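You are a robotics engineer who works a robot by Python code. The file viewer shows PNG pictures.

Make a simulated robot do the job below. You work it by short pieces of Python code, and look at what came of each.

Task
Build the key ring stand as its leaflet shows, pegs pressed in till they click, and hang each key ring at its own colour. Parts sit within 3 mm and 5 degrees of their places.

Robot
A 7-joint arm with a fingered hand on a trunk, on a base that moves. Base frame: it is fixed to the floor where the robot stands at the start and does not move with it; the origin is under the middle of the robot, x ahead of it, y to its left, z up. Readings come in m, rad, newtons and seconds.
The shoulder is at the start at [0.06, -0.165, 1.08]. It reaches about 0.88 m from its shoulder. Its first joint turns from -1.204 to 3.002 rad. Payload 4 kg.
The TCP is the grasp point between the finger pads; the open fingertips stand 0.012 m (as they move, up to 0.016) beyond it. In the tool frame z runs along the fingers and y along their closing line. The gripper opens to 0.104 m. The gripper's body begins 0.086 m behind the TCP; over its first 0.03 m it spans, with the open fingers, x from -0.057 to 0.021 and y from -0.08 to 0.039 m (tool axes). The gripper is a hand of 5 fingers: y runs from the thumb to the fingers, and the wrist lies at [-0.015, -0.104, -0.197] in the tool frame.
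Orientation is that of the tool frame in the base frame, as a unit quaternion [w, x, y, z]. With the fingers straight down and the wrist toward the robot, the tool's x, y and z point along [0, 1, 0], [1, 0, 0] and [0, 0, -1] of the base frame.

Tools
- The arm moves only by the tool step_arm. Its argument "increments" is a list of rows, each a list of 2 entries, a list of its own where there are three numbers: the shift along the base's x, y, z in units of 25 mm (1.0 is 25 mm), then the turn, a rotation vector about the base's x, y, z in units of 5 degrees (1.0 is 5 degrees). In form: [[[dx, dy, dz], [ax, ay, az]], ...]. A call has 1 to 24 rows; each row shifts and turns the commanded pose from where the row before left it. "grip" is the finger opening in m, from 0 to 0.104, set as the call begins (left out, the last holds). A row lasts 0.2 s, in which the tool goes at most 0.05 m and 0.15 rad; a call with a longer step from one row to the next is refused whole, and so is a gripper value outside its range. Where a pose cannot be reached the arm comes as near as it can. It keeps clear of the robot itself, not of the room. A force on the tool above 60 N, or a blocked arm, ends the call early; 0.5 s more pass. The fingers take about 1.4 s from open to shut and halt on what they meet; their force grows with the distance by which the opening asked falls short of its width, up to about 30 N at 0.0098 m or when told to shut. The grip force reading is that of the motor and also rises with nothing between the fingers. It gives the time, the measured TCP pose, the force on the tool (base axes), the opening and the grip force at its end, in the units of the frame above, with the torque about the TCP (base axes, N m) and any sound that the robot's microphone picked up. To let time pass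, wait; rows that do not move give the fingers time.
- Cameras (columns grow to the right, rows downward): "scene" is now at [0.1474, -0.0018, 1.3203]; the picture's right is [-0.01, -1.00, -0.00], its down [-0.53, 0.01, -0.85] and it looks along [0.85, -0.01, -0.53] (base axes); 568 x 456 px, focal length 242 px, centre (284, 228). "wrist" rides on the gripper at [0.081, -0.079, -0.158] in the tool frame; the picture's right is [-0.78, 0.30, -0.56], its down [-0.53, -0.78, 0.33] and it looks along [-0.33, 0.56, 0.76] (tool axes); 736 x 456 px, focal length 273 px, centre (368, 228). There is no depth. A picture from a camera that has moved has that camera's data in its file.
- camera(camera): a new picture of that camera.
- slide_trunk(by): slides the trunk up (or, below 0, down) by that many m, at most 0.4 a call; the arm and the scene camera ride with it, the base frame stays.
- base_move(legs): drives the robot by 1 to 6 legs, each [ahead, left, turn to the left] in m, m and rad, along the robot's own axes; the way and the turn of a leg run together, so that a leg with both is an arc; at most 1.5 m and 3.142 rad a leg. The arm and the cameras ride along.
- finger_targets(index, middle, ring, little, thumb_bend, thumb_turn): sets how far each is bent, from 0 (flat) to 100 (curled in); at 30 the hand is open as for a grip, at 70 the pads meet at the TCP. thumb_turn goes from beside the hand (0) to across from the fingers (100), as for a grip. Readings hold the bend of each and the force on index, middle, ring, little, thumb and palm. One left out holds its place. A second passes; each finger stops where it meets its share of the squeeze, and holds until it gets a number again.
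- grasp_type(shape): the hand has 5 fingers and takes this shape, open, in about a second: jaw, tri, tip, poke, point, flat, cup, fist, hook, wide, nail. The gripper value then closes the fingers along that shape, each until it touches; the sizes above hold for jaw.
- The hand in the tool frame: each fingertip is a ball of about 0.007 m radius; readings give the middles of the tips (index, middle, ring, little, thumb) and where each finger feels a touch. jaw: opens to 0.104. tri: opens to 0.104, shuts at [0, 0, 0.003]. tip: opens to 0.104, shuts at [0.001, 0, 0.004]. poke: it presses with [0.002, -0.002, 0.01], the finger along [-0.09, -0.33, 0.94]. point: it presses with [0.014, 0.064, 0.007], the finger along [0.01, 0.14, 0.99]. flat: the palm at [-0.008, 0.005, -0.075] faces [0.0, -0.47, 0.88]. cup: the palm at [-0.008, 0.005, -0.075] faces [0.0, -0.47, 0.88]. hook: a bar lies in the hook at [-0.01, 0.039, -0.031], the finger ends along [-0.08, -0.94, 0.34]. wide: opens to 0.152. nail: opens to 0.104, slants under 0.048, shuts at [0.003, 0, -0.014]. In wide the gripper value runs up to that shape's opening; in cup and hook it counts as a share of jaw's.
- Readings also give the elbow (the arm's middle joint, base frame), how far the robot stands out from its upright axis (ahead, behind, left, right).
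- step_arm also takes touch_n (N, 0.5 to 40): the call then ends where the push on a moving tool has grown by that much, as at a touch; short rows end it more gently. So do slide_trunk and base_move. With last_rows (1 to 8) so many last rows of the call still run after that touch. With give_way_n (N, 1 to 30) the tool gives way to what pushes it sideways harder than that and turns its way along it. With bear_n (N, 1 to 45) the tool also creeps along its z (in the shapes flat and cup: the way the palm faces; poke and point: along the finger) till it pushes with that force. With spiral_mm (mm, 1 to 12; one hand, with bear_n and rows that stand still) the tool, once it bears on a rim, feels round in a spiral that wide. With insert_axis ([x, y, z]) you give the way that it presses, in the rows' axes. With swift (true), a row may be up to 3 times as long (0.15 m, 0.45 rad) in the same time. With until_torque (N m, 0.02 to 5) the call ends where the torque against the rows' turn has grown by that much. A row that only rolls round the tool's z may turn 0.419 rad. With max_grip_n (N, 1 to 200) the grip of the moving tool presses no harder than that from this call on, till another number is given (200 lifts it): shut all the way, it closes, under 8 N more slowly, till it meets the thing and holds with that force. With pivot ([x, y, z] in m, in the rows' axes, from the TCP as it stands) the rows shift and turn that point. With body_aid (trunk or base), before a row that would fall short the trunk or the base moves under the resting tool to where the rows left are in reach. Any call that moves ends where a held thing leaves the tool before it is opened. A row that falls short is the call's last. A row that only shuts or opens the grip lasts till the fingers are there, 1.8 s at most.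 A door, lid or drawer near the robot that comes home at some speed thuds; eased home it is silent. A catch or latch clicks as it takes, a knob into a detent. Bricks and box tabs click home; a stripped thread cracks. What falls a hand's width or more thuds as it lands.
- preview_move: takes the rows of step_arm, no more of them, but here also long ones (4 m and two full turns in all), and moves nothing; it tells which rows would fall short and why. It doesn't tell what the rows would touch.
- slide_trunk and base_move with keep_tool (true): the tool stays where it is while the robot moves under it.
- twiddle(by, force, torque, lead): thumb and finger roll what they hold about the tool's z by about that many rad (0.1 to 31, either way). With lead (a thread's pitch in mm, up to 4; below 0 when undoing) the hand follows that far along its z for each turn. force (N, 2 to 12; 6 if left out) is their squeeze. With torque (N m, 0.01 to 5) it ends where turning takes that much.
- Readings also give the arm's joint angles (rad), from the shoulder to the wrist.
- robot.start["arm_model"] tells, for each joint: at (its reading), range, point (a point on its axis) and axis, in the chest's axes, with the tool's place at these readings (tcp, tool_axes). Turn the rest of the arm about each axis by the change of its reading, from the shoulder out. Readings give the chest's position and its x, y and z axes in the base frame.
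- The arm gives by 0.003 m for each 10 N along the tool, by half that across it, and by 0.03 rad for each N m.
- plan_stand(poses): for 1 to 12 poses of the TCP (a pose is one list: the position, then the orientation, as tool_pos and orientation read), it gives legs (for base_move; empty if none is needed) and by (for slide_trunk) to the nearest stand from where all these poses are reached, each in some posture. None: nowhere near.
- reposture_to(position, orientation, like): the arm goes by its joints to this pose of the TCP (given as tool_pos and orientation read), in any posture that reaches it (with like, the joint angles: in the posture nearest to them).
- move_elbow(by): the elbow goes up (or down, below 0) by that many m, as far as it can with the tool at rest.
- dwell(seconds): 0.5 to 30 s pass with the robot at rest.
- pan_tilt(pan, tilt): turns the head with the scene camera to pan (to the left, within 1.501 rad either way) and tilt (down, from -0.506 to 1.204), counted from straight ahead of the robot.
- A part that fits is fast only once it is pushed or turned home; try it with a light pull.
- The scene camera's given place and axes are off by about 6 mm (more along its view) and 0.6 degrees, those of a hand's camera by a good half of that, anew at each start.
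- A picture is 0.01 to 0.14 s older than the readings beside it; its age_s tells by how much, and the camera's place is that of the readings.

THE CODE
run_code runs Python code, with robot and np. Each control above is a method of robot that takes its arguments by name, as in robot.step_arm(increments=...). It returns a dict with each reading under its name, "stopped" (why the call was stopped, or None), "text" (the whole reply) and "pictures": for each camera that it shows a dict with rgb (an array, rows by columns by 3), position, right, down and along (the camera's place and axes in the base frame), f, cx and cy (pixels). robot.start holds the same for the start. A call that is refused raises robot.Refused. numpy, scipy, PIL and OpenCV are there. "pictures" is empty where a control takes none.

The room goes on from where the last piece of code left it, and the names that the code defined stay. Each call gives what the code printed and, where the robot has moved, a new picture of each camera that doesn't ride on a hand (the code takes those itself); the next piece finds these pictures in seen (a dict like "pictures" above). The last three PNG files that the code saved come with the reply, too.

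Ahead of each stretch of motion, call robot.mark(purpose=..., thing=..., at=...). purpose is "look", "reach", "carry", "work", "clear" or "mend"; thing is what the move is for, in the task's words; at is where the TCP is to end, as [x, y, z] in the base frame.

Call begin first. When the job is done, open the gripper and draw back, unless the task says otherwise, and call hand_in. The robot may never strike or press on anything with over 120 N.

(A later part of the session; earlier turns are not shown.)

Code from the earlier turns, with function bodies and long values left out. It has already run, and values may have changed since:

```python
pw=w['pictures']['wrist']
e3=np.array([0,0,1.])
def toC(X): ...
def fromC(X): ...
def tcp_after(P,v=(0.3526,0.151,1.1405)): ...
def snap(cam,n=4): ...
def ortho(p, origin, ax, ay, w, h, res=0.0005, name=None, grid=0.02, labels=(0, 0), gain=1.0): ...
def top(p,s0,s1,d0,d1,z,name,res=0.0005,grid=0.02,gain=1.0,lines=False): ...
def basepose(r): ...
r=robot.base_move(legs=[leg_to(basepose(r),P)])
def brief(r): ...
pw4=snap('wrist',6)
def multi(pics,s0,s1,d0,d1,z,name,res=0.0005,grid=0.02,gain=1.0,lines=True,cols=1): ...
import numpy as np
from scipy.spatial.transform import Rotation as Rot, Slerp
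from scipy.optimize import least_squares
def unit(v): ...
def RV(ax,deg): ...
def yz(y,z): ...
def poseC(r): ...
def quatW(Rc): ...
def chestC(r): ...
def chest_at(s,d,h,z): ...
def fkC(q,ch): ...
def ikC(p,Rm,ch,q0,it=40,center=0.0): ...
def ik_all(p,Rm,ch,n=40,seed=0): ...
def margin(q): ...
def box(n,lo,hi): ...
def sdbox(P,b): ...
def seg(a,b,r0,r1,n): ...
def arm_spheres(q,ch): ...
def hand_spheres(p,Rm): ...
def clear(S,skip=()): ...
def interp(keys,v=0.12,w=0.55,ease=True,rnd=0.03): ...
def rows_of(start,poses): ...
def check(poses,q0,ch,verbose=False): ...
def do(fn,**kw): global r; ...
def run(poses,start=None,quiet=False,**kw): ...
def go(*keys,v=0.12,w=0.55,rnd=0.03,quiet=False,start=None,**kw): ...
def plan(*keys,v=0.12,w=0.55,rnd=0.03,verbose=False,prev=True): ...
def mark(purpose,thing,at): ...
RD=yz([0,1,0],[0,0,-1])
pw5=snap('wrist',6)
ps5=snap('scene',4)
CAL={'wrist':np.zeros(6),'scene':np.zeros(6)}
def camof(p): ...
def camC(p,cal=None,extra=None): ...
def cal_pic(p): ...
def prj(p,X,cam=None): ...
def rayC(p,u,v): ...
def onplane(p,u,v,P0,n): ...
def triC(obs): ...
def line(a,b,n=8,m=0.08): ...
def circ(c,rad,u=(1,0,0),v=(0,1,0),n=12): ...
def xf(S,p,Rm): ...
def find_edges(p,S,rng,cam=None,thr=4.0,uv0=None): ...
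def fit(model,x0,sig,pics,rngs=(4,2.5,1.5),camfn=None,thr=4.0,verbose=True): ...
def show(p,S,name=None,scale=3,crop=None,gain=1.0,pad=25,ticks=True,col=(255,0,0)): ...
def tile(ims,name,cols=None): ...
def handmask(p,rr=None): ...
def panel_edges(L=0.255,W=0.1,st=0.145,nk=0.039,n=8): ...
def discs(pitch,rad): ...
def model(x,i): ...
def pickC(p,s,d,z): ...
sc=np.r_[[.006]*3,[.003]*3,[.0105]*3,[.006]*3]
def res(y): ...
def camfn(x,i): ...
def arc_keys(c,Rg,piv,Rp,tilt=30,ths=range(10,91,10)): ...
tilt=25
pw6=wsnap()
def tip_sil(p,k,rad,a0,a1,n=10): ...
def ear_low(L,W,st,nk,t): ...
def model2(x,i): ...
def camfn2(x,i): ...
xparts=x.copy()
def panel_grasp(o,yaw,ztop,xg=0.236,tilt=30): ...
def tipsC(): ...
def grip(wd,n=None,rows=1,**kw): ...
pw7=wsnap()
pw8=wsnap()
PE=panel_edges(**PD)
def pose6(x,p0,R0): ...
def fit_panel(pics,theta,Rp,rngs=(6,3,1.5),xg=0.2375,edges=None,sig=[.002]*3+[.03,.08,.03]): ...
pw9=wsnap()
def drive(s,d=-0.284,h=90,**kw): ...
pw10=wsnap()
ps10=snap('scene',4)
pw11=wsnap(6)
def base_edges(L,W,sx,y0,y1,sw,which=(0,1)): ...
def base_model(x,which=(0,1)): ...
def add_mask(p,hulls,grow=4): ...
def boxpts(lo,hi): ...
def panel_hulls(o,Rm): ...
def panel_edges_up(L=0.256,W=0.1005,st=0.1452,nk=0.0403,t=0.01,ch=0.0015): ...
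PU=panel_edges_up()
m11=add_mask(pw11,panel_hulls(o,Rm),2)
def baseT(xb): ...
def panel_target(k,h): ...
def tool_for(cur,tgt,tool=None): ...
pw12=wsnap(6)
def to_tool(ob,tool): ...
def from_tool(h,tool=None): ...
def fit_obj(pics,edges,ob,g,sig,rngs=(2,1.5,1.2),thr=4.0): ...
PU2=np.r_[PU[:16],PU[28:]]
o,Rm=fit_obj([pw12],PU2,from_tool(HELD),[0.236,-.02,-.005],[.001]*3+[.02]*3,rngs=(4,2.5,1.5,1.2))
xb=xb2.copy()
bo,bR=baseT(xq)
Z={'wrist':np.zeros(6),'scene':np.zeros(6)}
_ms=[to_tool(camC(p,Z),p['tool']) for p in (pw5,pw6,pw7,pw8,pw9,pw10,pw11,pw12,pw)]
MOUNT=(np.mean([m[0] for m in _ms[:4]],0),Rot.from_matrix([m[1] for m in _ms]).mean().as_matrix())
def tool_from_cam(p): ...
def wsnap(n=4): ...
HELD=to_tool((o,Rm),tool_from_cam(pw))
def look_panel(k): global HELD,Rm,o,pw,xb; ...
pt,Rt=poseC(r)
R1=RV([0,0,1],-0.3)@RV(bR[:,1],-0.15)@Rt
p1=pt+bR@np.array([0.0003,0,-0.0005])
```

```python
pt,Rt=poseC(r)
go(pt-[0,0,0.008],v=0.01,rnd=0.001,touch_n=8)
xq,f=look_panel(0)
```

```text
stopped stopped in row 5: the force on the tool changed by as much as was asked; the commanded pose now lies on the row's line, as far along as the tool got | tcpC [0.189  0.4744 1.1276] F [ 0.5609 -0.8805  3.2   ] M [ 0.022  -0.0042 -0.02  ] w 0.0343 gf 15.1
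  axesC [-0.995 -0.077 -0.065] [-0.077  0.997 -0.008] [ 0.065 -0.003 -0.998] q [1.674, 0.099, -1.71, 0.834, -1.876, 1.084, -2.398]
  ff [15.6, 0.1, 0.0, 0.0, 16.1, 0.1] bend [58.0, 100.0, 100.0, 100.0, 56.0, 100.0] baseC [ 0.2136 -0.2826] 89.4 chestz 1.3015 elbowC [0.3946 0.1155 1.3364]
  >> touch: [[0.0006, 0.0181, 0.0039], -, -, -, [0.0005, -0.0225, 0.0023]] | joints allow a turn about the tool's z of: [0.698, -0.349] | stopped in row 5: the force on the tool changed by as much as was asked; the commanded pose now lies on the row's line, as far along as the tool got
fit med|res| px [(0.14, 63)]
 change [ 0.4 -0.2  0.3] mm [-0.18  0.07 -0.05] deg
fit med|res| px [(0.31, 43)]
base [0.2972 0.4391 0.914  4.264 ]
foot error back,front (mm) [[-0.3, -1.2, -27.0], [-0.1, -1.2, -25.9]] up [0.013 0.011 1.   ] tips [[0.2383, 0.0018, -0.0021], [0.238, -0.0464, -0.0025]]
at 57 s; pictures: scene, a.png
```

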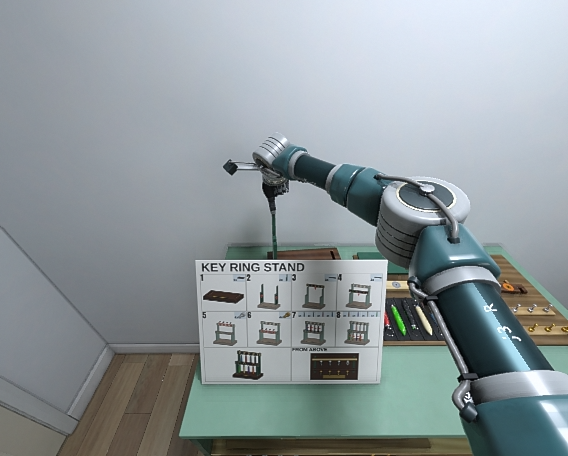

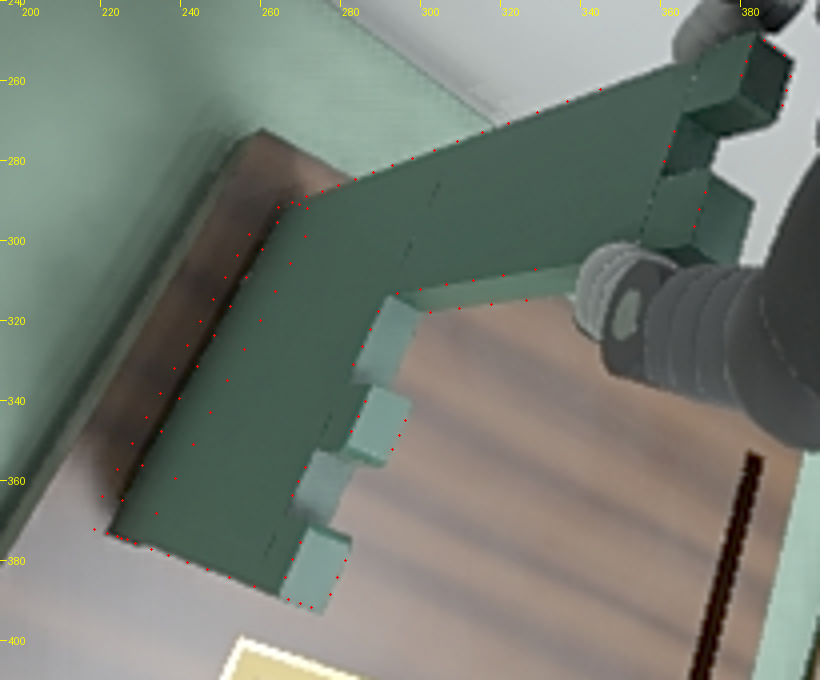

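```python
pt,Rt=poseC(r)
mark('clear','the first side panel',pt+[0,0,0.05])
grip(0.058)
go((pt+[0,0,0.03],Rt),(pt+[0.01,-0.005,0.055],RD),v=0.08,rnd=0.01)
pw13=wsnap(4)
P1=fit_obj([pw13],PU2,panel_target(0,-0.026),[0.0,-.05,-.005],[.001]*3+[.01]*3,rngs=(4,2.5,1.5,1.2)); print(P1[0],bR.T@P1[1][:,0])
for p in (ps5,ps10):
    print([onplane(p,u,v,[0,0,.881],e3) for u,v in ([(473,399),(0,399)] if p is ps5 else [(43,435),(470,437)])])
c,Rg,piv,Rp=panel_grasp(xparts[0:2],xparts[2],0.907,tilt=tilt); pg=c-Rg[:,2]*0.0043+Rg[:,1]*0.0003
mark('reach','the second side panel',pg)
drive(0.52,-0.28)
do('slide_trunk',by=-0.11); brief(r)
ps=plan((pg+[0,0,0.03],Rg),(pg,Rg),*arc_keys(c,Rg,piv,Rp,tilt,range(10,91,10)))
```

```text
stopped None | tcpC [0.1888 0.4743 1.1295] F [0.1652 0.1507 0.6   ] M [ 0.0027 -0.0096  0.04  ] w 0.0591 gf 0.1
  axesC [-0.995 -0.077 -0.065] [-0.077  0.997 -0.008] [ 0.065 -0.003 -0.998] q [1.677, 0.099, -1.71, 0.836, -1.878, 1.086, -2.396]
  ff [0.0, 0.0, 0.0, 0.0, 0.0, 0.0] bend [47.0, 93.0, 96.0, 97.0, 46.0, 100.0] baseC [ 0.2136 -0.2826] 89.4 chestz 1.3027 elbowC [0.3932 0.1162 1.3352]
  >> mean force: [-0.03, -0.24, -0.15] | joints allow a turn about the tool's z of: [0.698, -0.349]
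stopped None | tcpC [0.1992 0.4681 1.1818] F [0.2361 1.0021 0.1   ] M [ 0.0274 -0.0234  0.03  ] w 0.0591 gf 0.1
  axesC [-1.    -0.001 -0.004] [-0.001  1.     0.001] [ 0.004  0.001 -1.   ] q [1.751, 0.15, -1.674, 0.894, -1.847, 1.152, -2.323]
  ff [0.1, 0.1, 0.0, 0.0, 0.0, 0.1] bend [47.0, 93.0, 95.0, 96.0, 46.0, 100.0] baseC [ 0.2136 -0.2826] 89.4 chestz 1.3027 elbowC [0.4142 0.1089 1.3582]
  >> joints allow a turn about the tool's z of: [0.698, -0.349]
fit med|res| px [(0.16, 73)]
 change [-0.6 -0.2  0.2] mm [-0.11  0.31  0.13] deg
[0.182  0.4909 0.8884] [0.0056 0.0015 1.    ]
[array([ 1.0755, -0.015 ,  0.881 ]), array([ 0.3609, -0.0102,  0.881 ])]
[array([-0.0008, -0.0078,  0.881 ]), array([ 0.8857, -0.0157,  0.881 ])]
stopped None | tcpC [0.5034 0.4751 1.1809] F [ 0.3703 -0.207  -0.1   ] M [ 0.0481  0.0136 -0.01  ] w 0.0591 gf 0.0
  axesC [-1.    -0.013  0.   ] [-0.013  1.     0.   ] [ 0.  0. -1.] q [1.751, 0.15, -1.674, 0.892, -1.845, 1.15, -2.327]
  ff [0.0, 0.0, 0.0, 0.1, 0.0, 0.0] bend [47.0, 93.0, 95.0, 96.0, 46.0, 100.0] baseC [ 0.5233 -0.2827] 90.0 chestz 1.3029 elbowC [0.7184 0.1157 1.3604]
stopped None | tcpC [0.5017 0.4751 1.0729] F [0.9078 0.4647 0.    ] M [ 0.    0.   -0.02] w 0.0591 gf 0.0
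  axesC [-1.    -0.013  0.   ] [-0.013  1.     0.   ] [ 0.  0. -1.] q [1.754, 0.15, -1.676, 0.89, -1.841, 1.152, -2.33]
  ff [0.1, 0.0, 0.0, 0.0, 0.0, 0.0] bend [47.0, 93.0, 95.0, 96.0, 46.0, 100.0] baseC [ 0.5236 -0.2826] 90.0 chestz 1.1903 elbowC [0.7173 0.1139 1.2518]
check: n 30 arm (0.104, 'pegs', 13) hand (0.05, 'wall', 28) ikerr 0.0005 jmargin 0.1 q end [ 1.8  -0.01 -1.55  0.58 -1.84  1.24 -2.5 ] elbow [0.665 0.115 1.266]
preview: every row is in reach
fingertips at the last pose, as now bent (base frame): [[0.91, 0.032, 1.128], [0.907, -0.009, 1.179], [0.922, -0.016, 1.188], [0.932, -0.02, 1.194], [0.89, -0.038, 1.129]]
at 66 s; pictures: scene
```

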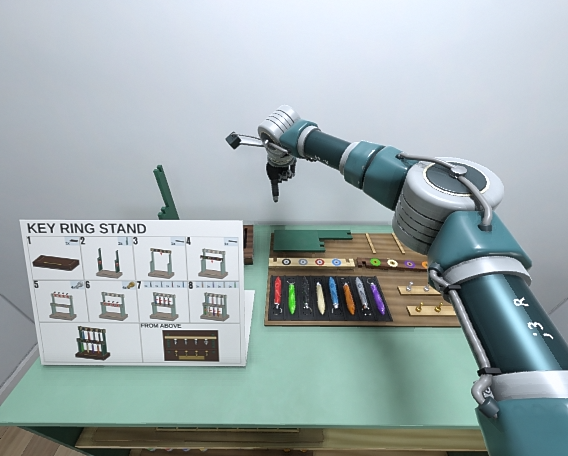

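```python
pw14=wsnap(5); ps14=snap('scene',4)
go((pg+[0,0,0.028],Rg),v=0.14)
pw15=wsnap(5)
ob=(np.array([xparts[0],xparts[1],0.907]),RV([0,0,1],xparts[2]))
for p in (pw14,pw15):
    ob2=fit_obj([p],PE,ob,[0.236,-.02,0],[.002,.002,.0007,.001,.001,.01],rngs=(3,2,1.2)); print(ob2[0])
tile([show(pw14,None,None,1.8,crop=(130,190,540,456),gain=1.3),show(pw15,xf(PE,*ob2),None,1.8,crop=(0,150,430,416),gain=1.3)],'a.png')
```

```text
stopped None | tcpC [0.7295 0.4872 0.9322] F [-0.3849 -0.1089 -0.8   ] M [ 0.0316 -0.0015  0.01  ] w 0.0591 gf 0.0
  axesC [-0.906  0.011  0.424] [ 0.012  1.    -0.   ] [-0.424  0.005 -0.906] q [1.367, 0.639, -1.41, 0.862, -1.445, 0.764, -2.887]
  ff [0.0, 0.0, 0.0, 0.0, 0.1, 0.0] bend [47.0, 93.0, 95.0, 96.0, 46.0, 100.0] baseC [ 0.5236 -0.2826] 90.0 chestz 1.1905 elbowC [0.8724 0.0594 1.1334]
  >> joints allow a turn about the tool's z of: [1.222, 0.0]
fit med|res| px [(0.17, 37)]
 change [ 1.4 -1.6  0.4] mm [-0.   -0.01 -0.03] deg
[0.4929 0.5081 0.9073]
fit med|res| px [(0.17, 41)]
 change [ 1.9 -1.1  1.7] mm [ 0.    0.05 -0.01] deg
[0.4933 0.5085 0.909 ]
at 69 s; pictures: scene, a.png
```

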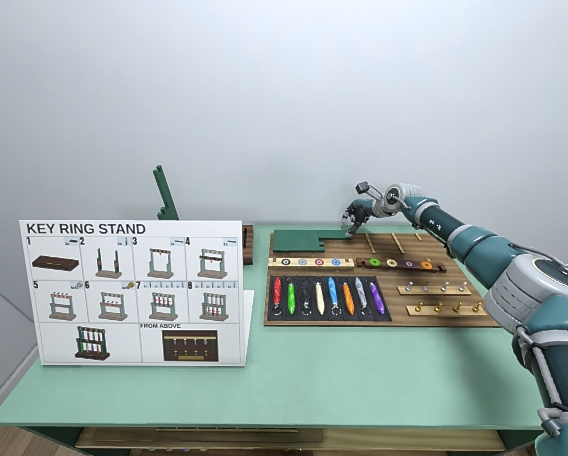

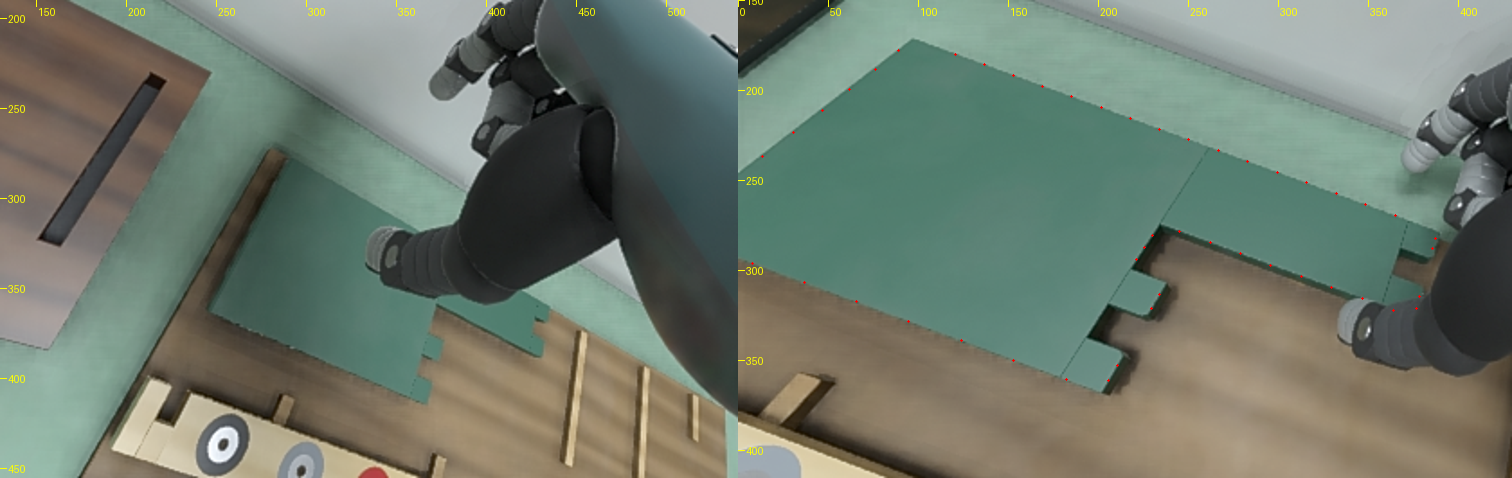

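```python
c,Rg,piv,Rp=panel_grasp([0.4931,0.5084],xparts[2],0.9077,tilt=tilt); pg=c-Rg[:,2]*0.0043+Rg[:,1]*0.0003
print(pw15['tool'][0],pw15['tool_read'][0],pg)
go((pg,Rg),start=pw15['tool'],v=0.03,rnd=0.005,touch_n=4)
assert not r['stopped']
grip(0.0,5)
pw=wsnap(4); ob2=fit_obj([pw],PE,ob2,[0.236,-.02,0],[.002,.002,.002,.003,.003,.01],rngs=(3,2,1.2))
HELD=to_tool(ob2,pw['tool']); print('tips',((pw['tips'][[0,4]]-HELD[0])@HELD[1]).round(4).tolist())
```

```text
[0.73   0.4881 0.9338] [0.7295 0.4872 0.9322] [0.7307 0.4858 0.9066]
stopped None | tcpC [0.7299 0.4836 0.9055] F [0.1798 0.4666 0.    ] M [-0.0123  0.0069  0.    ] w 0.0591 gf 0.0
  axesC [-0.909  0.013  0.416] [ 0.013  1.    -0.001] [-0.416  0.004 -0.909] q [1.323, 0.63, -1.408, 0.846, -1.445, 0.728, -2.913]
  ff [0.0, 0.1, 0.0, 0.1, 0.1, 0.0] bend [47.0, 93.0, 95.0, 96.0, 46.0, 100.0] baseC [ 0.5236 -0.2826] 90.0 chestz 1.1905 elbowC [0.8698 0.0608 1.1248]
  >> joints allow a turn about the tool's z of: [1.222, 0.0]
stopped None | tcpC [0.7298 0.4837 0.9054] F [0.3323 1.0294 0.3   ] M [ 0.0111  0.0343 -0.03  ] w 0.036 gf 4.8
  axesC [-0.909  0.013  0.416] [ 0.013  1.    -0.001] [-0.416  0.004 -0.909] q [1.323, 0.63, -1.408, 0.846, -1.445, 0.728, -2.913]
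  ff [4.7, 0.1, 0.0, 0.0, 4.5, 0.0] bend [57.0, 95.0, 97.0, 98.0, 55.0, 100.0] baseC [ 0.5236 -0.2826] 90.0 chestz 1.1905 elbowC [0.8692 0.0591 1.1238]
  >> mean force: [0.1, 0.36, -0.12] | touch: [[-0.0004, 0.0177, 0.0046], -, -, -, [0.0003, -0.0217, 0.003]] | joints allow a turn about the tool's z of: [1.222, 0.0]
fit med|res| px [(0.06, 27)]
 change [-1.  -3.3 -2. ] mm [-0.01 -0.05 -0.56] deg
tips [[0.2366, 0.0029, -0.0049], [0.2376, -0.0476, -0.004]]
at 72 s; pictures: scene
```

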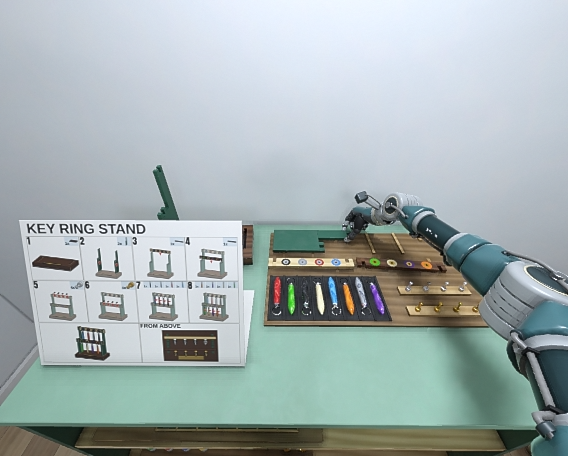

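```python
mark('carry','the second side panel',[0.397,0.49,1.128])
c=tipsC()[[0,4]].mean(0); piv[1]=c[1]+0.0028
ks=arc_keys(c,Rg,piv,Rp,tilt,range(10,91,10))
go(*ks[:6],v=0.07,rnd=0.01,quiet=True); print(r['stopped'],r['width'])
grip(0.0,15)
pw=wsnap(4); ps_=snap('scene',3)
o,Rm,S=fit_panel([pw,ps_],63,Rp)
assert r['width']>0.03 and abs(np.degrees(np.arcsin(Rm[2,0]))-63)<5
do('slide_trunk',by=0.11,keep_tool=True)
pt,Rt=poseC(r); piv2=o+Rm@np.array([0,-0.02,-0.01]); ang=90-np.degrees(np.arcsin(Rm[2,0]))
ks2=[]
for f_,lift in ((0.5,0.015),(1.0,0.045)):
    Q=RV([0,0,1],4.3*f_)@RV([0,1,0],-ang*f_); ks2.append((piv2+Q@(pt-piv2)+np.array([0,0,lift]),Q@Rt))
ps=plan(*ks2,v=0.07)
run(ps)
drive(toC([*r['robot x, y, heading'][:2],0])[0]+0.402-poseC(r)[0][0],-0.282)
pw=wsnap(4)
o,Rm,S=fit_panel([pw],90,bR,edges=PU2,xg=0.2365,rngs=(6,3,2,1.2),sig=[.0015]*3+[.03,.05,.02]); HELD=to_tool((o,Rm),pw['tool'])
xq,f=look_panel(1)
```

```text
None 0.0329
stopped None | tcpC [0.6114 0.4816 1.1049] F [-0.069  -0.1234 -0.5   ] M [ 0.0082 -0.0289 -0.02  ] w 0.0337 gf 14.6
  axesC [-0.904  0.016  0.428] [ 0.016  1.    -0.004] [-0.428  0.003 -0.904] q [1.663, 0.522, -1.464, 1.014, -1.583, 0.977, -2.48]
  ff [14.5, 0.0, 0.0, 0.0, 14.6, 0.0] bend [58.0, 100.0, 100.0, 100.0, 56.0, 100.0] baseC [ 0.5236 -0.2826] 90.0 chestz 1.1937 elbowC [0.839  0.0863 1.2233]
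  >> mean force: [-0.1, 0.55, -0.52] | touch: [[0.0, 0.0189, 0.004], -, -, -, [0.001, -0.0216, 0.0022]] | joints allow a turn about the tool's z of: [1.047, -0.349]
fit med|res| px [(0.11, 45), (0.19, 51)]
panel origin [0.4979 0.5053 0.8934] axes [ 0.457 -0.02   0.889] [0.042 0.999 0.001] [-0.888  0.037  0.458] theta 62.8
 tips in panel frame [[0.2352, 0.0035, -0.0053], [0.2377, -0.0461, -0.0044]] sd [0.0004 0.0004 0.001  0.003  0.0019 0.0039]
check: n 14 arm (0.15, 'wall', 5) hand (0.055, 'wall', 6) ikerr 0.0 jmargin 0.52 q end [ 1.74  0.11 -1.7   0.82 -1.81  1.11 -2.42] elbow [0.706 0.12  1.356]
preview: every row is in reach
fingertips at the last pose, as now bent (base frame): [[0.912, 0.01, 1.169], [0.913, -0.016, 1.232], [0.929, -0.021, 1.239], [0.94, -0.025, 1.245], [0.901, -0.038, 1.17]]
stopped None | tcpC [0.5007 0.4829 1.1723] F [ 1.3616  0.6971 -1.7   ] M [0.0646 0.0287 0.    ] w 0.0329 gf 15.0
  axesC [-0.998 -0.059 -0.036] [-0.059  0.998  0.006] [ 0.035  0.008 -0.999] q [1.744, 0.122, -1.696, 0.836, -1.827, 1.121, -2.405]
  ff [14.2, 0.1, 0.0, 0.0, 14.3, 0.1] bend [58.0, 100.0, 100.0, 100.0, 56.0, 100.0] baseC [ 0.5236 -0.2826] 90.0 chestz 1.3008 elbowC [0.7064 0.1192 1.3553]
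  >> touch: [[-0.0003, 0.0177, 0.0038], -, -, -, [-0.0003, -0.0223, 0.0031]] | joints allow a turn about the tool's z of: [0.698, -0.349]
stopped None | tcpC [0.4047 0.483  1.1714] F [-0.0145 -0.3159 -0.8   ] M [0.0358 0.0205 0.    ] w 0.0328 gf 15.2
  axesC [-0.998 -0.057 -0.036] [-0.057  0.998  0.006] [ 0.035  0.008 -0.999] q [1.744, 0.122, -1.696, 0.836, -1.827, 1.121, -2.405]
  ff [14.2, 0.0, 0.0, 0.0, 14.3, 0.0] bend [58.0, 100.0, 100.0, 100.0, 56.0, 100.0] baseC [ 0.4222 -0.2761] 90.1 chestz 1.3 elbowC [0.6095 0.1153 1.3546]
  >> touch: [[0.0001, 0.0185, 0.0041], -, -, -, [0.0005, -0.0219, 0.0026]]
fit med|res| px [(0.12, 33)]
panel origin [0.4021 0.5062 0.9319] axes [-0.007 -0.025  1.   ] [-0.079  0.997  0.024] [-0.997 -0.079 -0.009] theta 88.5
 tips in panel frame [[0.2346, 0.0048, -0.0042], [0.2371, -0.0446, -0.0027]] sd [0.0006 0.0004 0.0011 0.0029 0.0054 0.0063]
fit med|res| px [(0.12, 34)]
 change [ 0.1 -0.1 -0. ] mm [0.05 0.09 0.07] deg
fit med|res| px [(0.16, 43)]
base [0.2972 0.4383 0.913  4.2124]
foot error back,front (mm) [[9.2, -1.8, 19.0], [9.9, -1.8, 16.4]] up [-0.008 -0.025  1.   ] tips [[0.237, 0.0045, -0.0027], [0.2396, -0.0449, -0.0011]]
at 84 s; pictures: scene, a.png
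```

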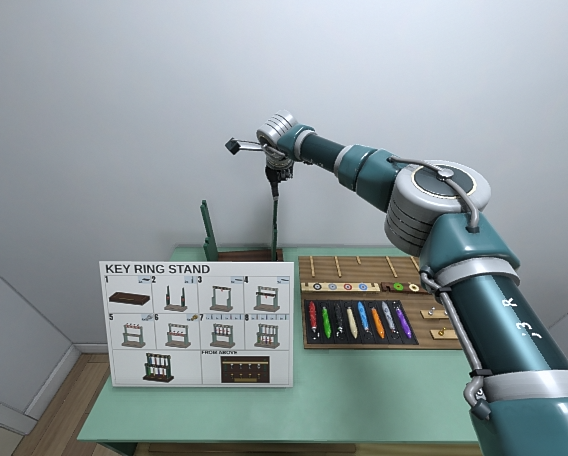

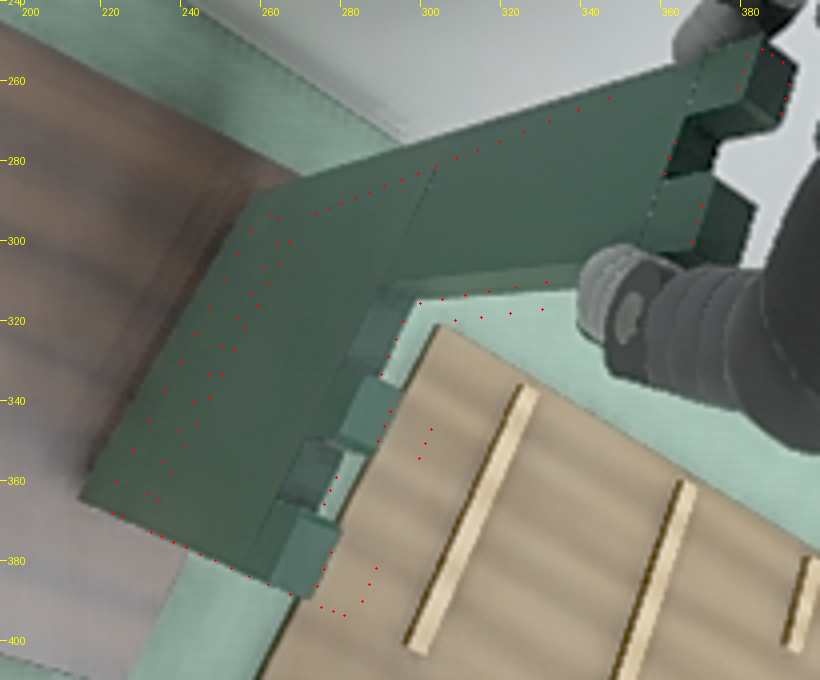

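```python
def edge_score(p,S,thr=4.0):
    q,nr,ok=find_edges(p,S,1.0,thr=thr); d=np.abs(((prj(p,S[:,:3])-q)*nr).sum(1)); return float((ok*np.exp(-(d/0.5)**2)).sum())
def fit_obj_ms(pics,edges,ob,g,sig,starts,rngs=(2.5,1.5,1.2)):
    import io,contextlib
    best=None;c=ob[0]+ob[1]@np.array(g)
    for x in starts:
        pc,Rm=pose6(np.array(x,float),c,ob[1])
        with contextlib.redirect_stdout(io.StringIO()): o2=fit_obj(pics,edges,(pc-Rm@np.array(g),Rm),g,sig,rngs)
        sc_=sum(edge_score(p,xf(edges,*o2)) for p in pics)
        if best is None or sc_>best[0]: best=(sc_,o2)
    print(' score',round(best[0]),'of',len(edges)*len(pics)); return best[1]
def look_panel(k,new=True):
    global o,Rm,HELD,xb,pw
    if new: pw=wsnap(5)
    o,Rm=fit_obj_ms([pw],PU2,from_tool(HELD,pw['tool']),[0.236,-.02,-.005],[.001]*3+[.02]*3,[[0,0,0,a,b,0] for a in (-.02,0,.02) for b in np.arange(-.06,.061,.015)]); HELD=to_tool((o,Rm),pw['tool'])
    m=add_mask(pw,panel_hulls(o,Rm)+(panel_hulls(*P1) if k else []),1); m['mask'][:400,385:]=255
    xq,sd=fit(lambda x,i:base_model(x),xb,[.002,.002,.001,.3,1e-5,1e-5,1e-5,1e-5,1e-5,1e-5],[m],rngs=(2.5,1.5,1.2)); print('base',xq[:4])
    bo,bR=baseT(xq); f=(np.array([[0,0,-.005],[0,-.1005,-.005]])@Rm.T+o-bo)@bR-[(2*k-1)*xq[6],(xq[7]+xq[8])/2,0]-np.array([[0,.05025,0],[0,-.05025,0]])
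    print('foot error back,front (mm)',(f*1000).round(1).tolist(),'up',(bR.T@Rm[:,0]).round(3),'tips',((pw['tips'][[0,4]]-HELD[0])@HELD[1]).round(4).tolist())
    show(pw,np.r_[xf(PU,o,Rm),base_model(xq)[44+24*k:68+24*k]],'a.png',4,crop=(195,240,400,410),gain=1.7)
    return xq,f
xq,f=look_panel(1,False)
```

```text
score 36 of 73
fit med|res| px [(0.26, 27)]
base [0.2971 0.4383 0.9129 4.3397]
foot error back,front (mm) [[-10.2, -1.0, 20.5], [-11.4, -1.0, 17.7]] up [ 0.072 -0.028  0.997] tips [[0.2362, 0.004, -0.0036], [0.2388, -0.0454, -0.0025]]
at 84 s; pictures: a.png
```

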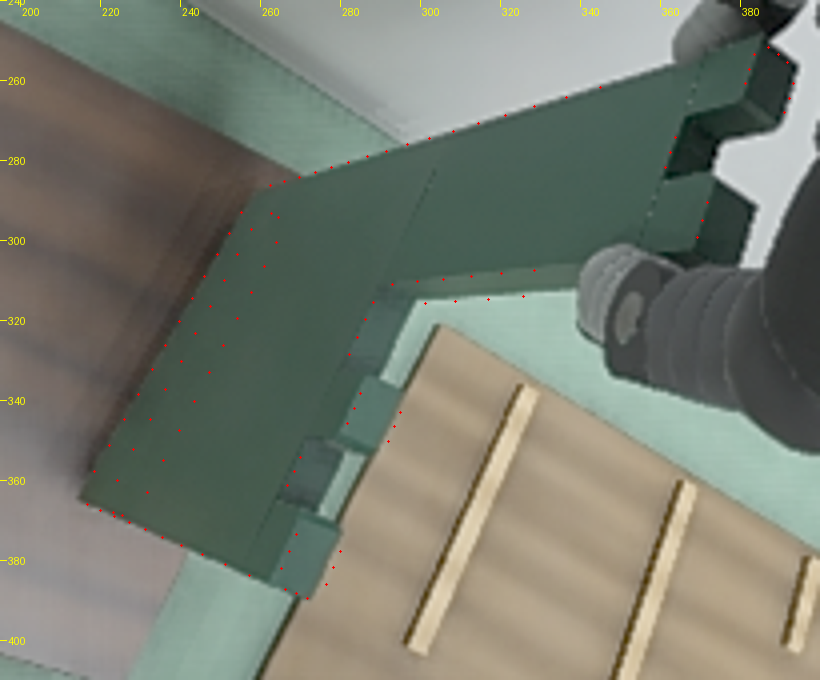

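```python
def pnp(p,pts,ob,g,sig):
    c=ob[0]+ob[1]@np.array(g);sig=np.array(sig);X=np.array([a for a,b in pts]);U=np.array([b for a,b in pts])
    def ps_(y):
        pc,Rm=pose6(y*sig,c,ob[1]);return pc-Rm@np.array(g),Rm
    s=least_squares(lambda y:np.r_[((prj(p,X@ps_(y)[1].T+ps_(y)[0])-U)/0.5).ravel(),y],np.zeros(6)); print(' pnp res',(s.fun[:-6]*0.5).round(1)); return ps_(s.x)
pts=[([0.0015,-.1005,0],(214.8,364.3)),([0.0015,0,0],(258.5,287.6)),([.1602,-.1005,0],(261.3,385)),([.1602,-.1005,-.01],(272,389.7)),([.256,0,0],(385,249.5)),([.256,0,-.01],(394.3,256)),([.1452,-.0403,-.01],(299,314.8))]
ob=pnp(pw,pts,(o,Rm),[0.236,-.02,-.005],[.002]*3+[.05]*3)
o,Rm=fit_obj([pw],PU,ob,[0.236,-.02,-.005],[.001]*3+[.01]*3,rngs=(1.5,1.2),thr=2.5); HELD=to_tool((o,Rm),pw['tool']); print(edge_score(pw,xf(PU,o,Rm)))
f=(np.array([[0,0,-.005],[0,-.1005,-.005]])@Rm.T+o-bo)@bR-[xq[6],(xq[7]+xq[8])/2,0]-np.array([[0,.05025,0],[0,-.05025,0]])
print('foot error back,front (mm)',(f*1000).round(1).tolist(),'up',(bR.T@Rm[:,0]).round(3),'tips',((pw['tips'][[0,4]]-HELD[0])@HELD[1]).round(4).tolist())
show(pw,xf(PU,o,Rm),'a.png',4,crop=(195,240,400,410),gain=1.7)
```

```text
pnp res [-0.8 -0.1  0.7 -0.2 -0.   0.1  0.6 -0.2 -0.4 -0.6 -0.   0.5 -0.   0.4]
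fit med|res| px [(0.15, 75)]
 change [ 0.7 -0.1  0.4] mm [-0.15  0.19 -0.13] deg
61.20244302535198
foot error back,front (mm) [[-11.0, -0.9, 20.1], [-13.9, -0.9, 17.5]] up [ 0.07  -0.028  0.997] tips [[0.235, 0.004, -0.0038], [0.2376, -0.0454, -0.0037]]
at 84 s; pictures: a.png
```

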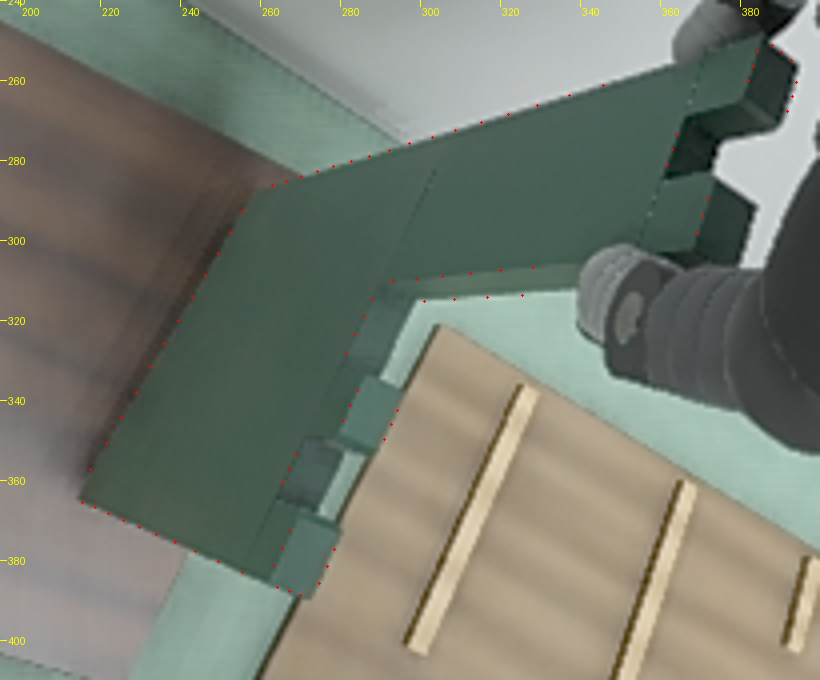

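```python
pw_a=wsnap(3); print('still?',np.abs(pw_a['rgb'][280:400,200:300].astype(float)-pw['rgb'][280:400,200:300]).mean())
xb=xq.copy(); xb[2]=0.914
T=tool_for((o,Rm),panel_target(1,0.004),pw['tool']); print(T[0]-pw['tool'][0])
go(T,start=pw['tool'],v=0.02,w=0.06,rnd=0.005,touch_n=3)
xq,f=look_panel(1)
```

```text
still? 0.8141666666666667
[-0.0069  0.0073 -0.0155]
stopped None | tcpC [0.3962 0.4925 1.1579] F [-0.1071  1.1129 -1.3   ] M [ 0.022  -0.0042 -0.01  ] w 0.0331 gf 14.8
  axesC [-0.991 -0.086 -0.106] [-0.084  0.996 -0.022] [ 0.108 -0.013 -0.994] q [1.714, 0.024, -1.709, 0.679, -1.817, 1.127, -2.52]
  ff [14.6, 0.0, 0.1, 0.1, 14.7, 0.0] bend [58.0, 100.0, 100.0, 100.0, 55.0, 100.0] baseC [ 0.4221 -0.276 ] 90.1 chestz 1.3 elbowC [0.5745 0.1202 1.3474]
  >> touch: [[0.001, 0.0172, 0.0041], -, -, -, [0.0016, -0.0223, 0.0034]] | joints allow a turn about the tool's z of: [0.524, -0.349]
 score 48 of 73
fit med|res| px [(0.29, 27)]
base [0.2972 0.4394 0.912  4.6072]
foot error back,front (mm) [[-2.9, 1.3, 5.3], [-6.7, 1.4, 5.1]] up [ 0.019 -0.003  1.   ] tips [[0.235, 0.004, -0.0038], [0.2379, -0.0447, -0.0029]]
at 87 s; pictures: scene, a.png
```

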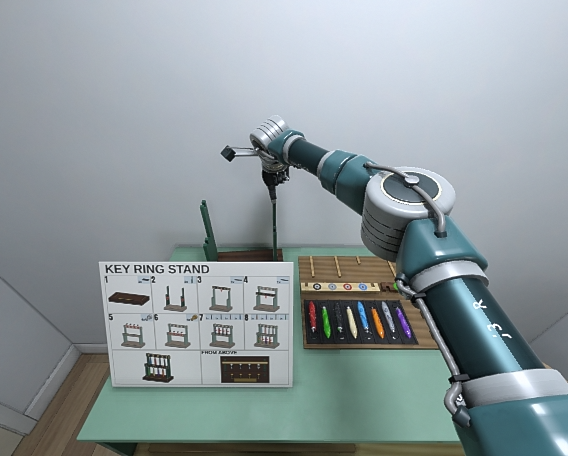

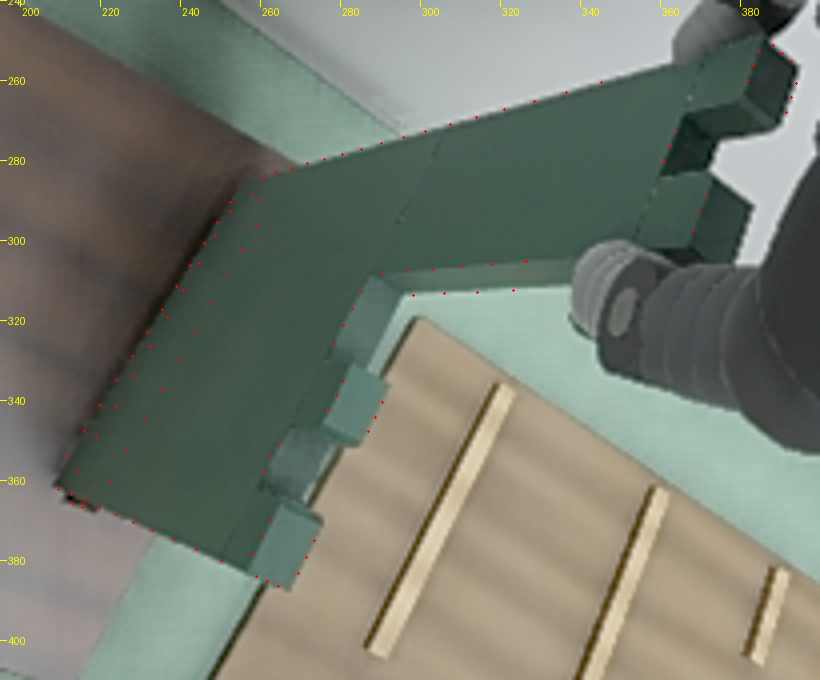

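```python
def foot(k,xq):
    bo,bR=baseT(xq); f=(np.array([[0,0,-.005],[0,-.1005,-.005]])@Rm.T+o-bo)@bR-[(2*k-1)*xq[6],(xq[7]+xq[8])/2,0]-np.array([[0,.05025,0],[0,-.05025,0]])
    print('foot error back,front (mm)',(f*1000).round(1).tolist(),'up',(bR.T@Rm[:,0]).round(3)); return f
o,Rm=fit_obj([pw],PU,(o,Rm),[0.236,-.02,-.005],[.001]*3+[.015]*3,rngs=(1.8,1.2),thr=2.5); HELD=to_tool((o,Rm),pw['tool']); print(edge_score(pw,xf(PU,o,Rm)))
m=add_mask(pw,panel_hulls(o,Rm)+panel_hulls(*P1),0); m['mask'][:400,385:]=255
xq,sd=fit(lambda x,i:base_model(x),xb,[.002,.002,.0007,.15,1e-5,1e-5,1e-5,1e-5,1e-5,1e-5],[m],rngs=(2.5,1.5,1.2)); print('base',xq[:4],sd[:4]); f=foot(1,xq)
tile([show(pw,np.r_[xf(PU,o,Rm),base_model(xq)],None,2,crop=(0,130,400,420),gain=1.7),show(pw,np.r_[xf(PU,o,Rm),base_model(xq)],None,6,crop=(195,275,300,390),gain=1.7)],'a.png')
```

```text
fit med|res| px [(0.18, 74)]
 change [-0.  0. -0.] mm [-0.02  0.02  0.03] deg
57.72961230434361
fit med|res| px [(0.52, 29)]
base [0.2971 0.4394 0.9128 4.4956] [0.0007 0.0002 0.0006 0.1107]
foot error back,front (mm) [[-3.1, 1.5, 4.5], [-6.6, 1.5, 4.3]] up [ 0.019 -0.003  1.   ]
at 87 s; pictures: a.png
```

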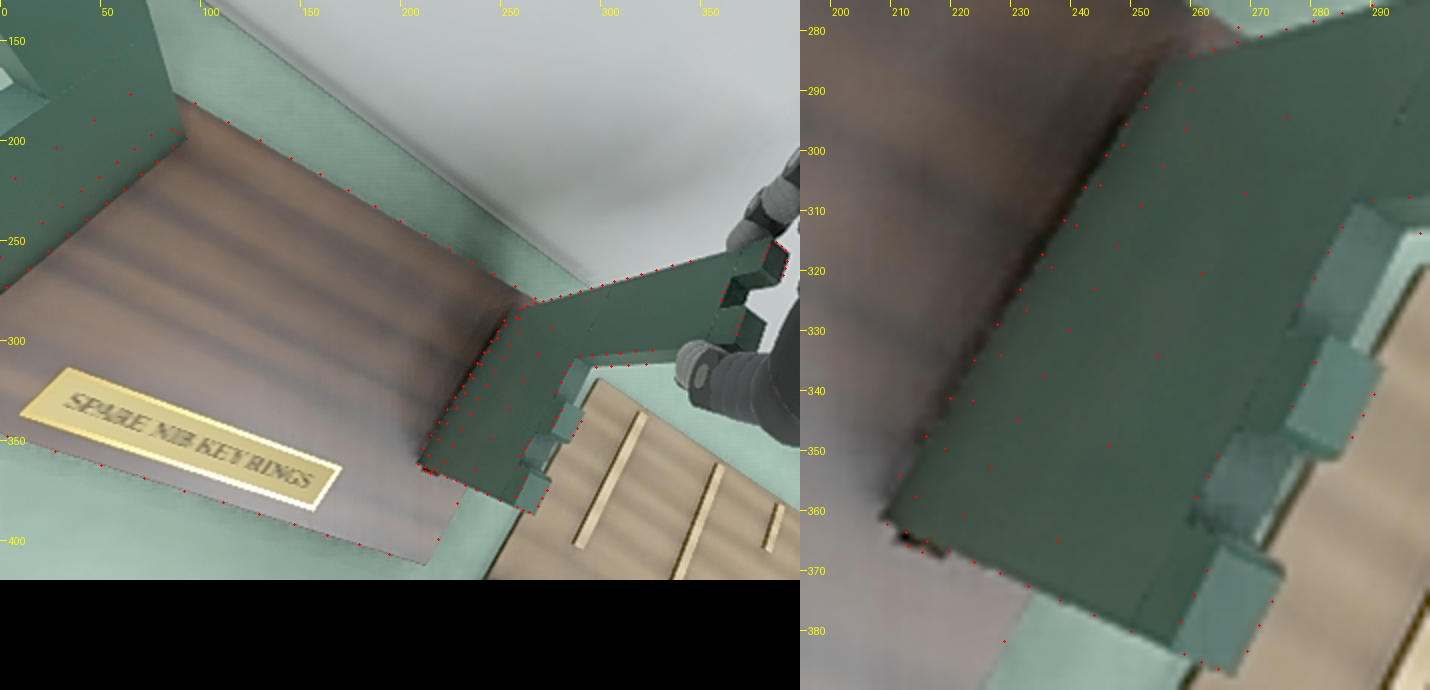

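```python
pw16=pw
def gfit(items,P0,SG,rngs=(2,1.3),pert=(0.0012,0.0005),thr=4.0):
    """items: [(pic, fn(P)->S)], P0/SG dicts of arrays; 'cw','cs' camera corrections"""
    keys=list(P0);idx={};n=0
    for k in keys: idx[k]=slice(n,n+len(P0[k]));n+=len(P0[k])
    x0=np.concatenate([np.array(P0[k],float) for k in keys]+[np.zeros(6*len(items))]);sg=np.concatenate([np.array(SG[k],float)*np.ones(len(P0[k])) for k in keys]+[np.tile([pert[0]]*3+[pert[1]]*3,len(items))])
    un=lambda x:{k:x[idx[k]] for k in keys}
    def cam(x,i):
        p=items[i][0];o_,M=camC(p,{'wrist':x[idx['cw']],'scene':x[idx['cs']]},x[n+6*i:n+6*i+6])
        if camof(p)=='wrist' and 'f' in idx: M=M*np.array([1+x[idx['f']][0]]*2+[1])
        return o_,M
    x=x0.copy()
    for rng in rngs:
        ob=[find_edges(p,fn(un(x)),rng,cam(x,i),thr) for i,(p,fn) in enumerate(items)]
        def ri(x,i):
            p,fn=items[i];return ((prj(p,fn(un(x))[:,:3],cam(x,i))-ob[i][0])*ob[i][1]).sum(1)[ob[i][2]]
        for it in range(4):
            H=np.eye(len(x));g=-(x-x0)/sg
            for i in range(len(items)):
                e=ri(x,i);cols=list(range(n))+list(range(n+6*i,n+6*i+6));J=np.zeros((len(e),len(x)))
                for j in cols:
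                    xx=x.copy();xx[j]+=sg[j]*0.01;J[:,j]=(ri(xx,i)-e)/0.01
                w=1/(1+(e/0.4)**2)/0.45**2;H+=J.T@(J*w[:,None]);g-=J.T@(w*e)
            x=x+np.linalg.solve(H,g)*sg
    sd=np.sqrt(np.diag(np.linalg.inv(H)))*sg
    print('res',[(round(float(np.median(np.abs(ri(x,i)))),2),int(ob[i][2].sum())) for i in range(len(items))])
    print('pert rms deg,mm',np.degrees(x[n:].reshape(-1,6)[:,:3].std()).round(3),(x[n:].reshape(-1,6)[:,3:].std()*1000).round(2))
    return un(x),un(sd),[cam(x,i) for i in range(len(items))]
def m_pan(P,k,ch=0.0):
    L,W,st,nk=P['pd'];S=panel_edges(L,W,st,nk);S=np.r_[S[:16],S[24:]]
    return xf(S,np.r_[P[k][:2],P['z'][0]],RV([0,0,1],P[k][2]))
def m_rail(P,k): return xf(discs(*P['dd']),np.r_[P[k][:2],P['z'][1]],RV([0,0,1],P[k][2]))
def m_tips(P,p): return np.r_[tip_sil(p,0,P['tr'][0],55,215,14),tip_sil(p,4,P['tr'][1],175,275,8)]
def m_base(P,which=(0,1)): return base_model(P['base'],which)
for p in (pw5,pw6): p['tool']=tool_from_cam(p)
pw13['mask']=add_mask(pw13,panel_hulls(*P1),2)['mask']; pw13['mask'][:400,385:]=255
m16=add_mask(pw16,panel_hulls(o,Rm)+panel_hulls(*P1),1); m16['mask'][:400,385:]=255
m10=dict(pw10); m10['mask']=pw10['mask'].copy(); m10['mask'][200:385,235:]=255
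P0=dict(cw=CAL['wrist'],cs=CAL['scene'],f=[0.],p1=xparts[0:3],p2=xparts[3:6],r1=[0.603,0.353,-0.8],r2=xparts[9:12],z=[0.9072,0.9095],pd=[0.256,0.1005,0.1452,0.0403],dd=[0.0482,0.0136],tr=[0.0058,0.0079],base=np.r_[0.2972,0.4385,0.914,4.3,xb[4:]])
SG=dict(cw=sc[:6]*.5,cs=sc[6:]*.5,f=0.004,p1=[.003,.003,1],p2=[.003,.003,1],r1=[.003,.003,1],r2=[.003,.003,1],z=.003,pd=.001,dd=.0005,tr=.0005,base=[.003,.003,.003,.5,.002,.002,.001,.001,.001,.0004])
items=[(pw4,lambda P:np.r_[m_pan(P,'p1'),m_rail(P,'r1')]),(pw5,lambda P:np.r_[m_pan(P,'p1'),m_pan(P,'p2'),m_rail(P,'r2'),m_tips(P,pw5)]),(pw6,lambda P:np.r_[m_pan(P,'p1'),m_pan(P,'p2'),m_tips(P,pw6)]),
 (m10,lambda P:np.r_[m_base(P),m_rail(P,'r1')]),(m11,m_base),(pw13,lambda P:m_base(P,(1,))),(pw14,lambda P:np.r_[m_base(P,(1,)),m_pan(P,'p1'),m_rail(P,'r1')]),(pw15,lambda P:m_pan(P,'p1')),(m16,lambda P:m_base(P,())),
 (ps5,lambda P:np.r_[m_pan(P,'p1'),m_pan(P,'p2'),m_rail(P,'r1'),m_rail(P,'r2')]),(ps14,lambda P:np.r_[m_pan(P,'p1'),m_rail(P,'r1'),m_rail(P,'r2')])]
G,GS,cams=gfit(items,P0,SG,rngs=(3,2,1.3))
for k in G: print(k,G[k],GS[k])
```

```text
res [(0.19, 86), (0.08, 124), (0.13, 68), (0.19, 100), (0.15, 69), (0.2, 47), (0.13, 99), (0.1, 36), (0.16, 27), (0.15, 175), (0.29, 135)]
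pert rms deg,mm 0.028 0.23
cw [ 0.0067  0.0133 -0.0002 -0.0024  0.0023 -0.0002] [0.0011 0.0011 0.001  0.0004 0.0004 0.0007]
cs [-0.0029  0.0059  0.0036  0.0013  0.001   0.0037] [0.0023 0.0023 0.0013 0.0016 0.0016 0.0012]
f [0.0023] [0.0019]
p1 [ 0.4934  0.5083 -0.5897] [0.0008 0.0006 0.078 ]
p2 [ 0.7713  0.5055 -0.546 ] [0.0007 0.0004 0.0799]
r1 [ 0.6043  0.3546 -1.2042] [0.0004 0.0005 0.1255]
r2 [ 0.8602  0.3488 -5.1446] [0.0003 0.0003 0.0932]
z [0.9076 0.9096] [0.0005 0.0006]
pd [0.2563 0.1002 0.1452 0.0402] [0.0007 0.0002 0.0007 0.0001]
dd [0.048  0.0135] [0.0001 0.    ]
tr [0.0058 0.008 ] [0.0002 0.0002]
base [ 0.2978  0.4389  0.913   4.467   0.2603  0.1599  0.1052 -0.0383  0.0622  0.0104] [0.0005 0.0006 0.001  0.0624 0.0005 0.0004 0.0002 0.0002 0.0002 0.0001]
at 87 s; pictures: none, as the robot has not moved
```

```python
CAL['wrist']=G['cw'].copy();CAL['scene']=G['cs'].copy(); xb=G['base'].copy(); xb[4:]=[0.26,0.16,0.105,-0.0383,0.0622,0.0104]
PU=panel_edges_up(W=0.1001,nk=0.0401); PU2=np.r_[PU[:16],PU[28:]]
def look_panel(k,new=True,ms=True):
    global o,Rm,HELD,pw
    if new: pw=wsnap(5)
    o,Rm=fit_obj_ms([pw],PU2,from_tool(HELD,pw['tool']),[0.236,-.02,-.005],[.001]*3+[.015]*3,[[0,0,0,0,b,c_] for c_ in (-.025,0,.025) for b in np.arange(-.03,.031,.015)]); HELD=to_tool((o,Rm),pw['tool'])
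    m=add_mask(pw,panel_hulls(o,Rm)+panel_hulls(*P1),0); m['mask'][:400,385:]=255
    LB=np.r_[line([-.06,-.0725,0],[.06,-.0725,0],2)]
    xq,sd=fit(lambda x,i:base_model(x),xb,[.0007,.0007,.0005,.1,1e-5,1e-5,1e-5,1e-5,1e-5,1e-5],[m],rngs=(2,1.5,1.2)); print('base',xq[:4])
    f=foot(k,xq)
    show(pw,np.r_[xf(PU,o,Rm),base_model(xq)],'a.png',5,crop=(195,270,320,400),gain=1.7)
    return xq,f
xq,f=look_panel(1,False); bo,bR=baseT(xq)
T=tool_for((o,Rm),panel_target(1,0.002),pw['tool']); print(T[0]-pw['tool'][0],np.degrees(Rot.from_matrix(T[1]@pw['tool'][1].T).as_rotvec()))
go(T,start=pw['tool'],v=0.008,w=0.03,rnd=0.002)
xq,f=look_panel(1)
```

```text
score 49 of 73
fit med|res| px [(0.17, 28)]
base [0.2979 0.4391 0.9127 4.5295]
foot error back,front (mm) [[-2.8, 1.3, 5.0], [-6.3, 1.4, 4.7]] up [ 0.016 -0.003  1.   ]
[-0.0004 -0.001  -0.0027] [-0.0916 -0.9209  1.9172]
stopped None | tcpC [0.3964 0.4892 1.1553] F [-0.8768  0.8951 -1.4   ] M [ 0.0151 -0.0165  0.01  ] w 0.0329 gf 14.7
  axesC [-0.985 -0.126 -0.118] [-0.123  0.992 -0.025] [ 0.12  -0.01  -0.993] q [1.712, 0.033, -1.709, 0.698, -1.815, 1.121, -2.55]
  ff [15.2, 0.0, 0.1, 0.0, 15.2, 0.0] bend [58.0, 100.0, 100.0, 100.0, 55.0, 100.0] baseC [ 0.4221 -0.276 ] 90.1 chestz 1.3 elbowC [0.5797 0.1168 1.3462]
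  >> touch: [[0.0001, 0.0181, 0.0044], -, -, -, [0.0006, -0.0228, 0.0033]] | joints allow a turn about the tool's z of: [0.524, -0.175]
 score 54 of 73
fit med|res| px [(0.28, 35)]
base [0.298  0.4387 0.9126 4.5533]
foot error back,front (mm) [[-1.1, -1.9, 2.7], [2.5, -1.8, 3.3]] up [-0.003  0.006  1.   ]
at 89 s; pictures: scene, a.png
```

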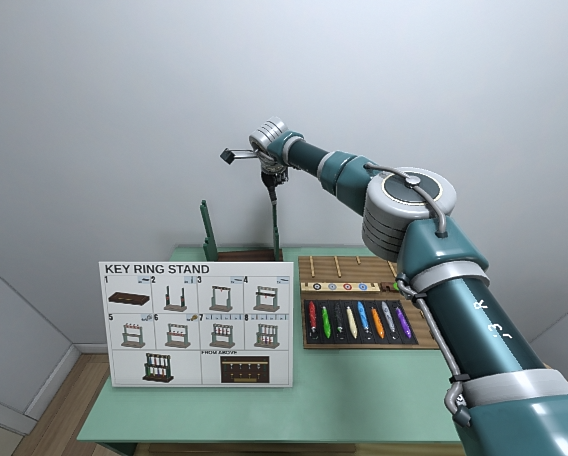

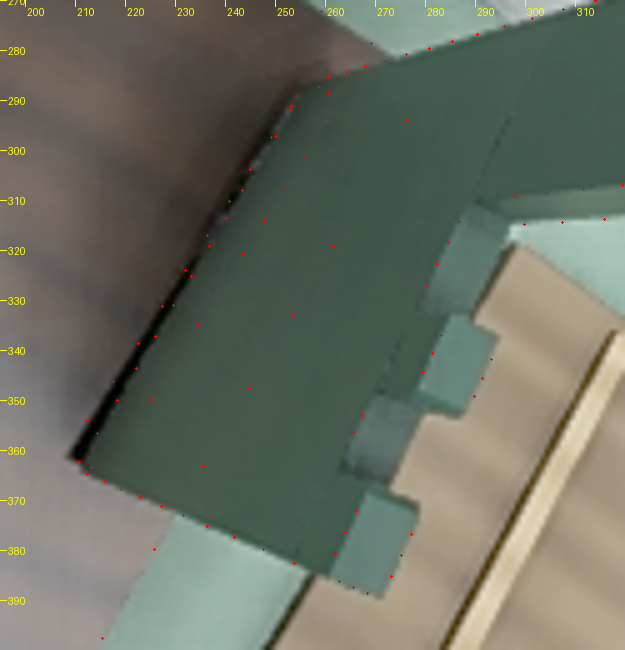

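```python
mark('work','the second side panel',[0.397,0.49,1.127])
pt,Rt=pw['tool']; fc=o+Rm@np.array([0,-.05,-.005]); Q=RV([0,0,1],-1.4)
p1=fc+Q@(pt-fc)+bR@np.array([-0.001,0.0015,-0.0005]); R1=Q@Rt
go((p1,R1),start=pw['tool'],v=0.006,w=0.03,rnd=0.001,quiet=True)
pt,Rt=poseC(r)
go(pt-[0,0,0.031],v=0.012,rnd=0.001,touch_n=4)
xq,f=look_panel(1)
```

```text
stopped stopped in row 4: the force on the tool changed by as much as was asked; the commanded pose now lies on the row's line, as far along as the tool got | tcpC [0.3949 0.492  1.1525] F [ 1.1383 -0.7172  0.4   ] M [ 0.0138  0.0247 -0.03  ] w 0.0333 gf 15.2
  axesC [-0.988 -0.102 -0.118] [-0.1    0.995 -0.024] [ 0.12  -0.012 -0.993] q [1.705, 0.014, -1.712, 0.661, -1.817, 1.122, -2.545]
  ff [14.6, 0.1, 0.0, 0.1, 14.8, 0.0] bend [58.0, 100.0, 100.0, 100.0, 55.0, 100.0] baseC [ 0.4221 -0.276 ] 90.1 chestz 1.3 elbowC [0.5716 0.1196 1.3424]
  >> touch: [[0.0001, 0.0183, 0.0038], -, -, -, [-0.0003, -0.0222, 0.0032]] | joints allow a turn about the tool's z of: [0.524, -0.175] | stopped in row 4: the force on the tool changed by as much as was asked; the commanded pose now lies on the row's line, as far along as the tool got
 score 51 of 73
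fit med|res| px [(0.16, 37)]
base [0.2983 0.4387 0.9127 4.4936]
foot error back,front (mm) [[1.8, 0.3, 0.5], [3.2, 0.3, 0.8]] up [-0.013  0.002  1.   ]
at 92 s; pictures: scene, a.png
```

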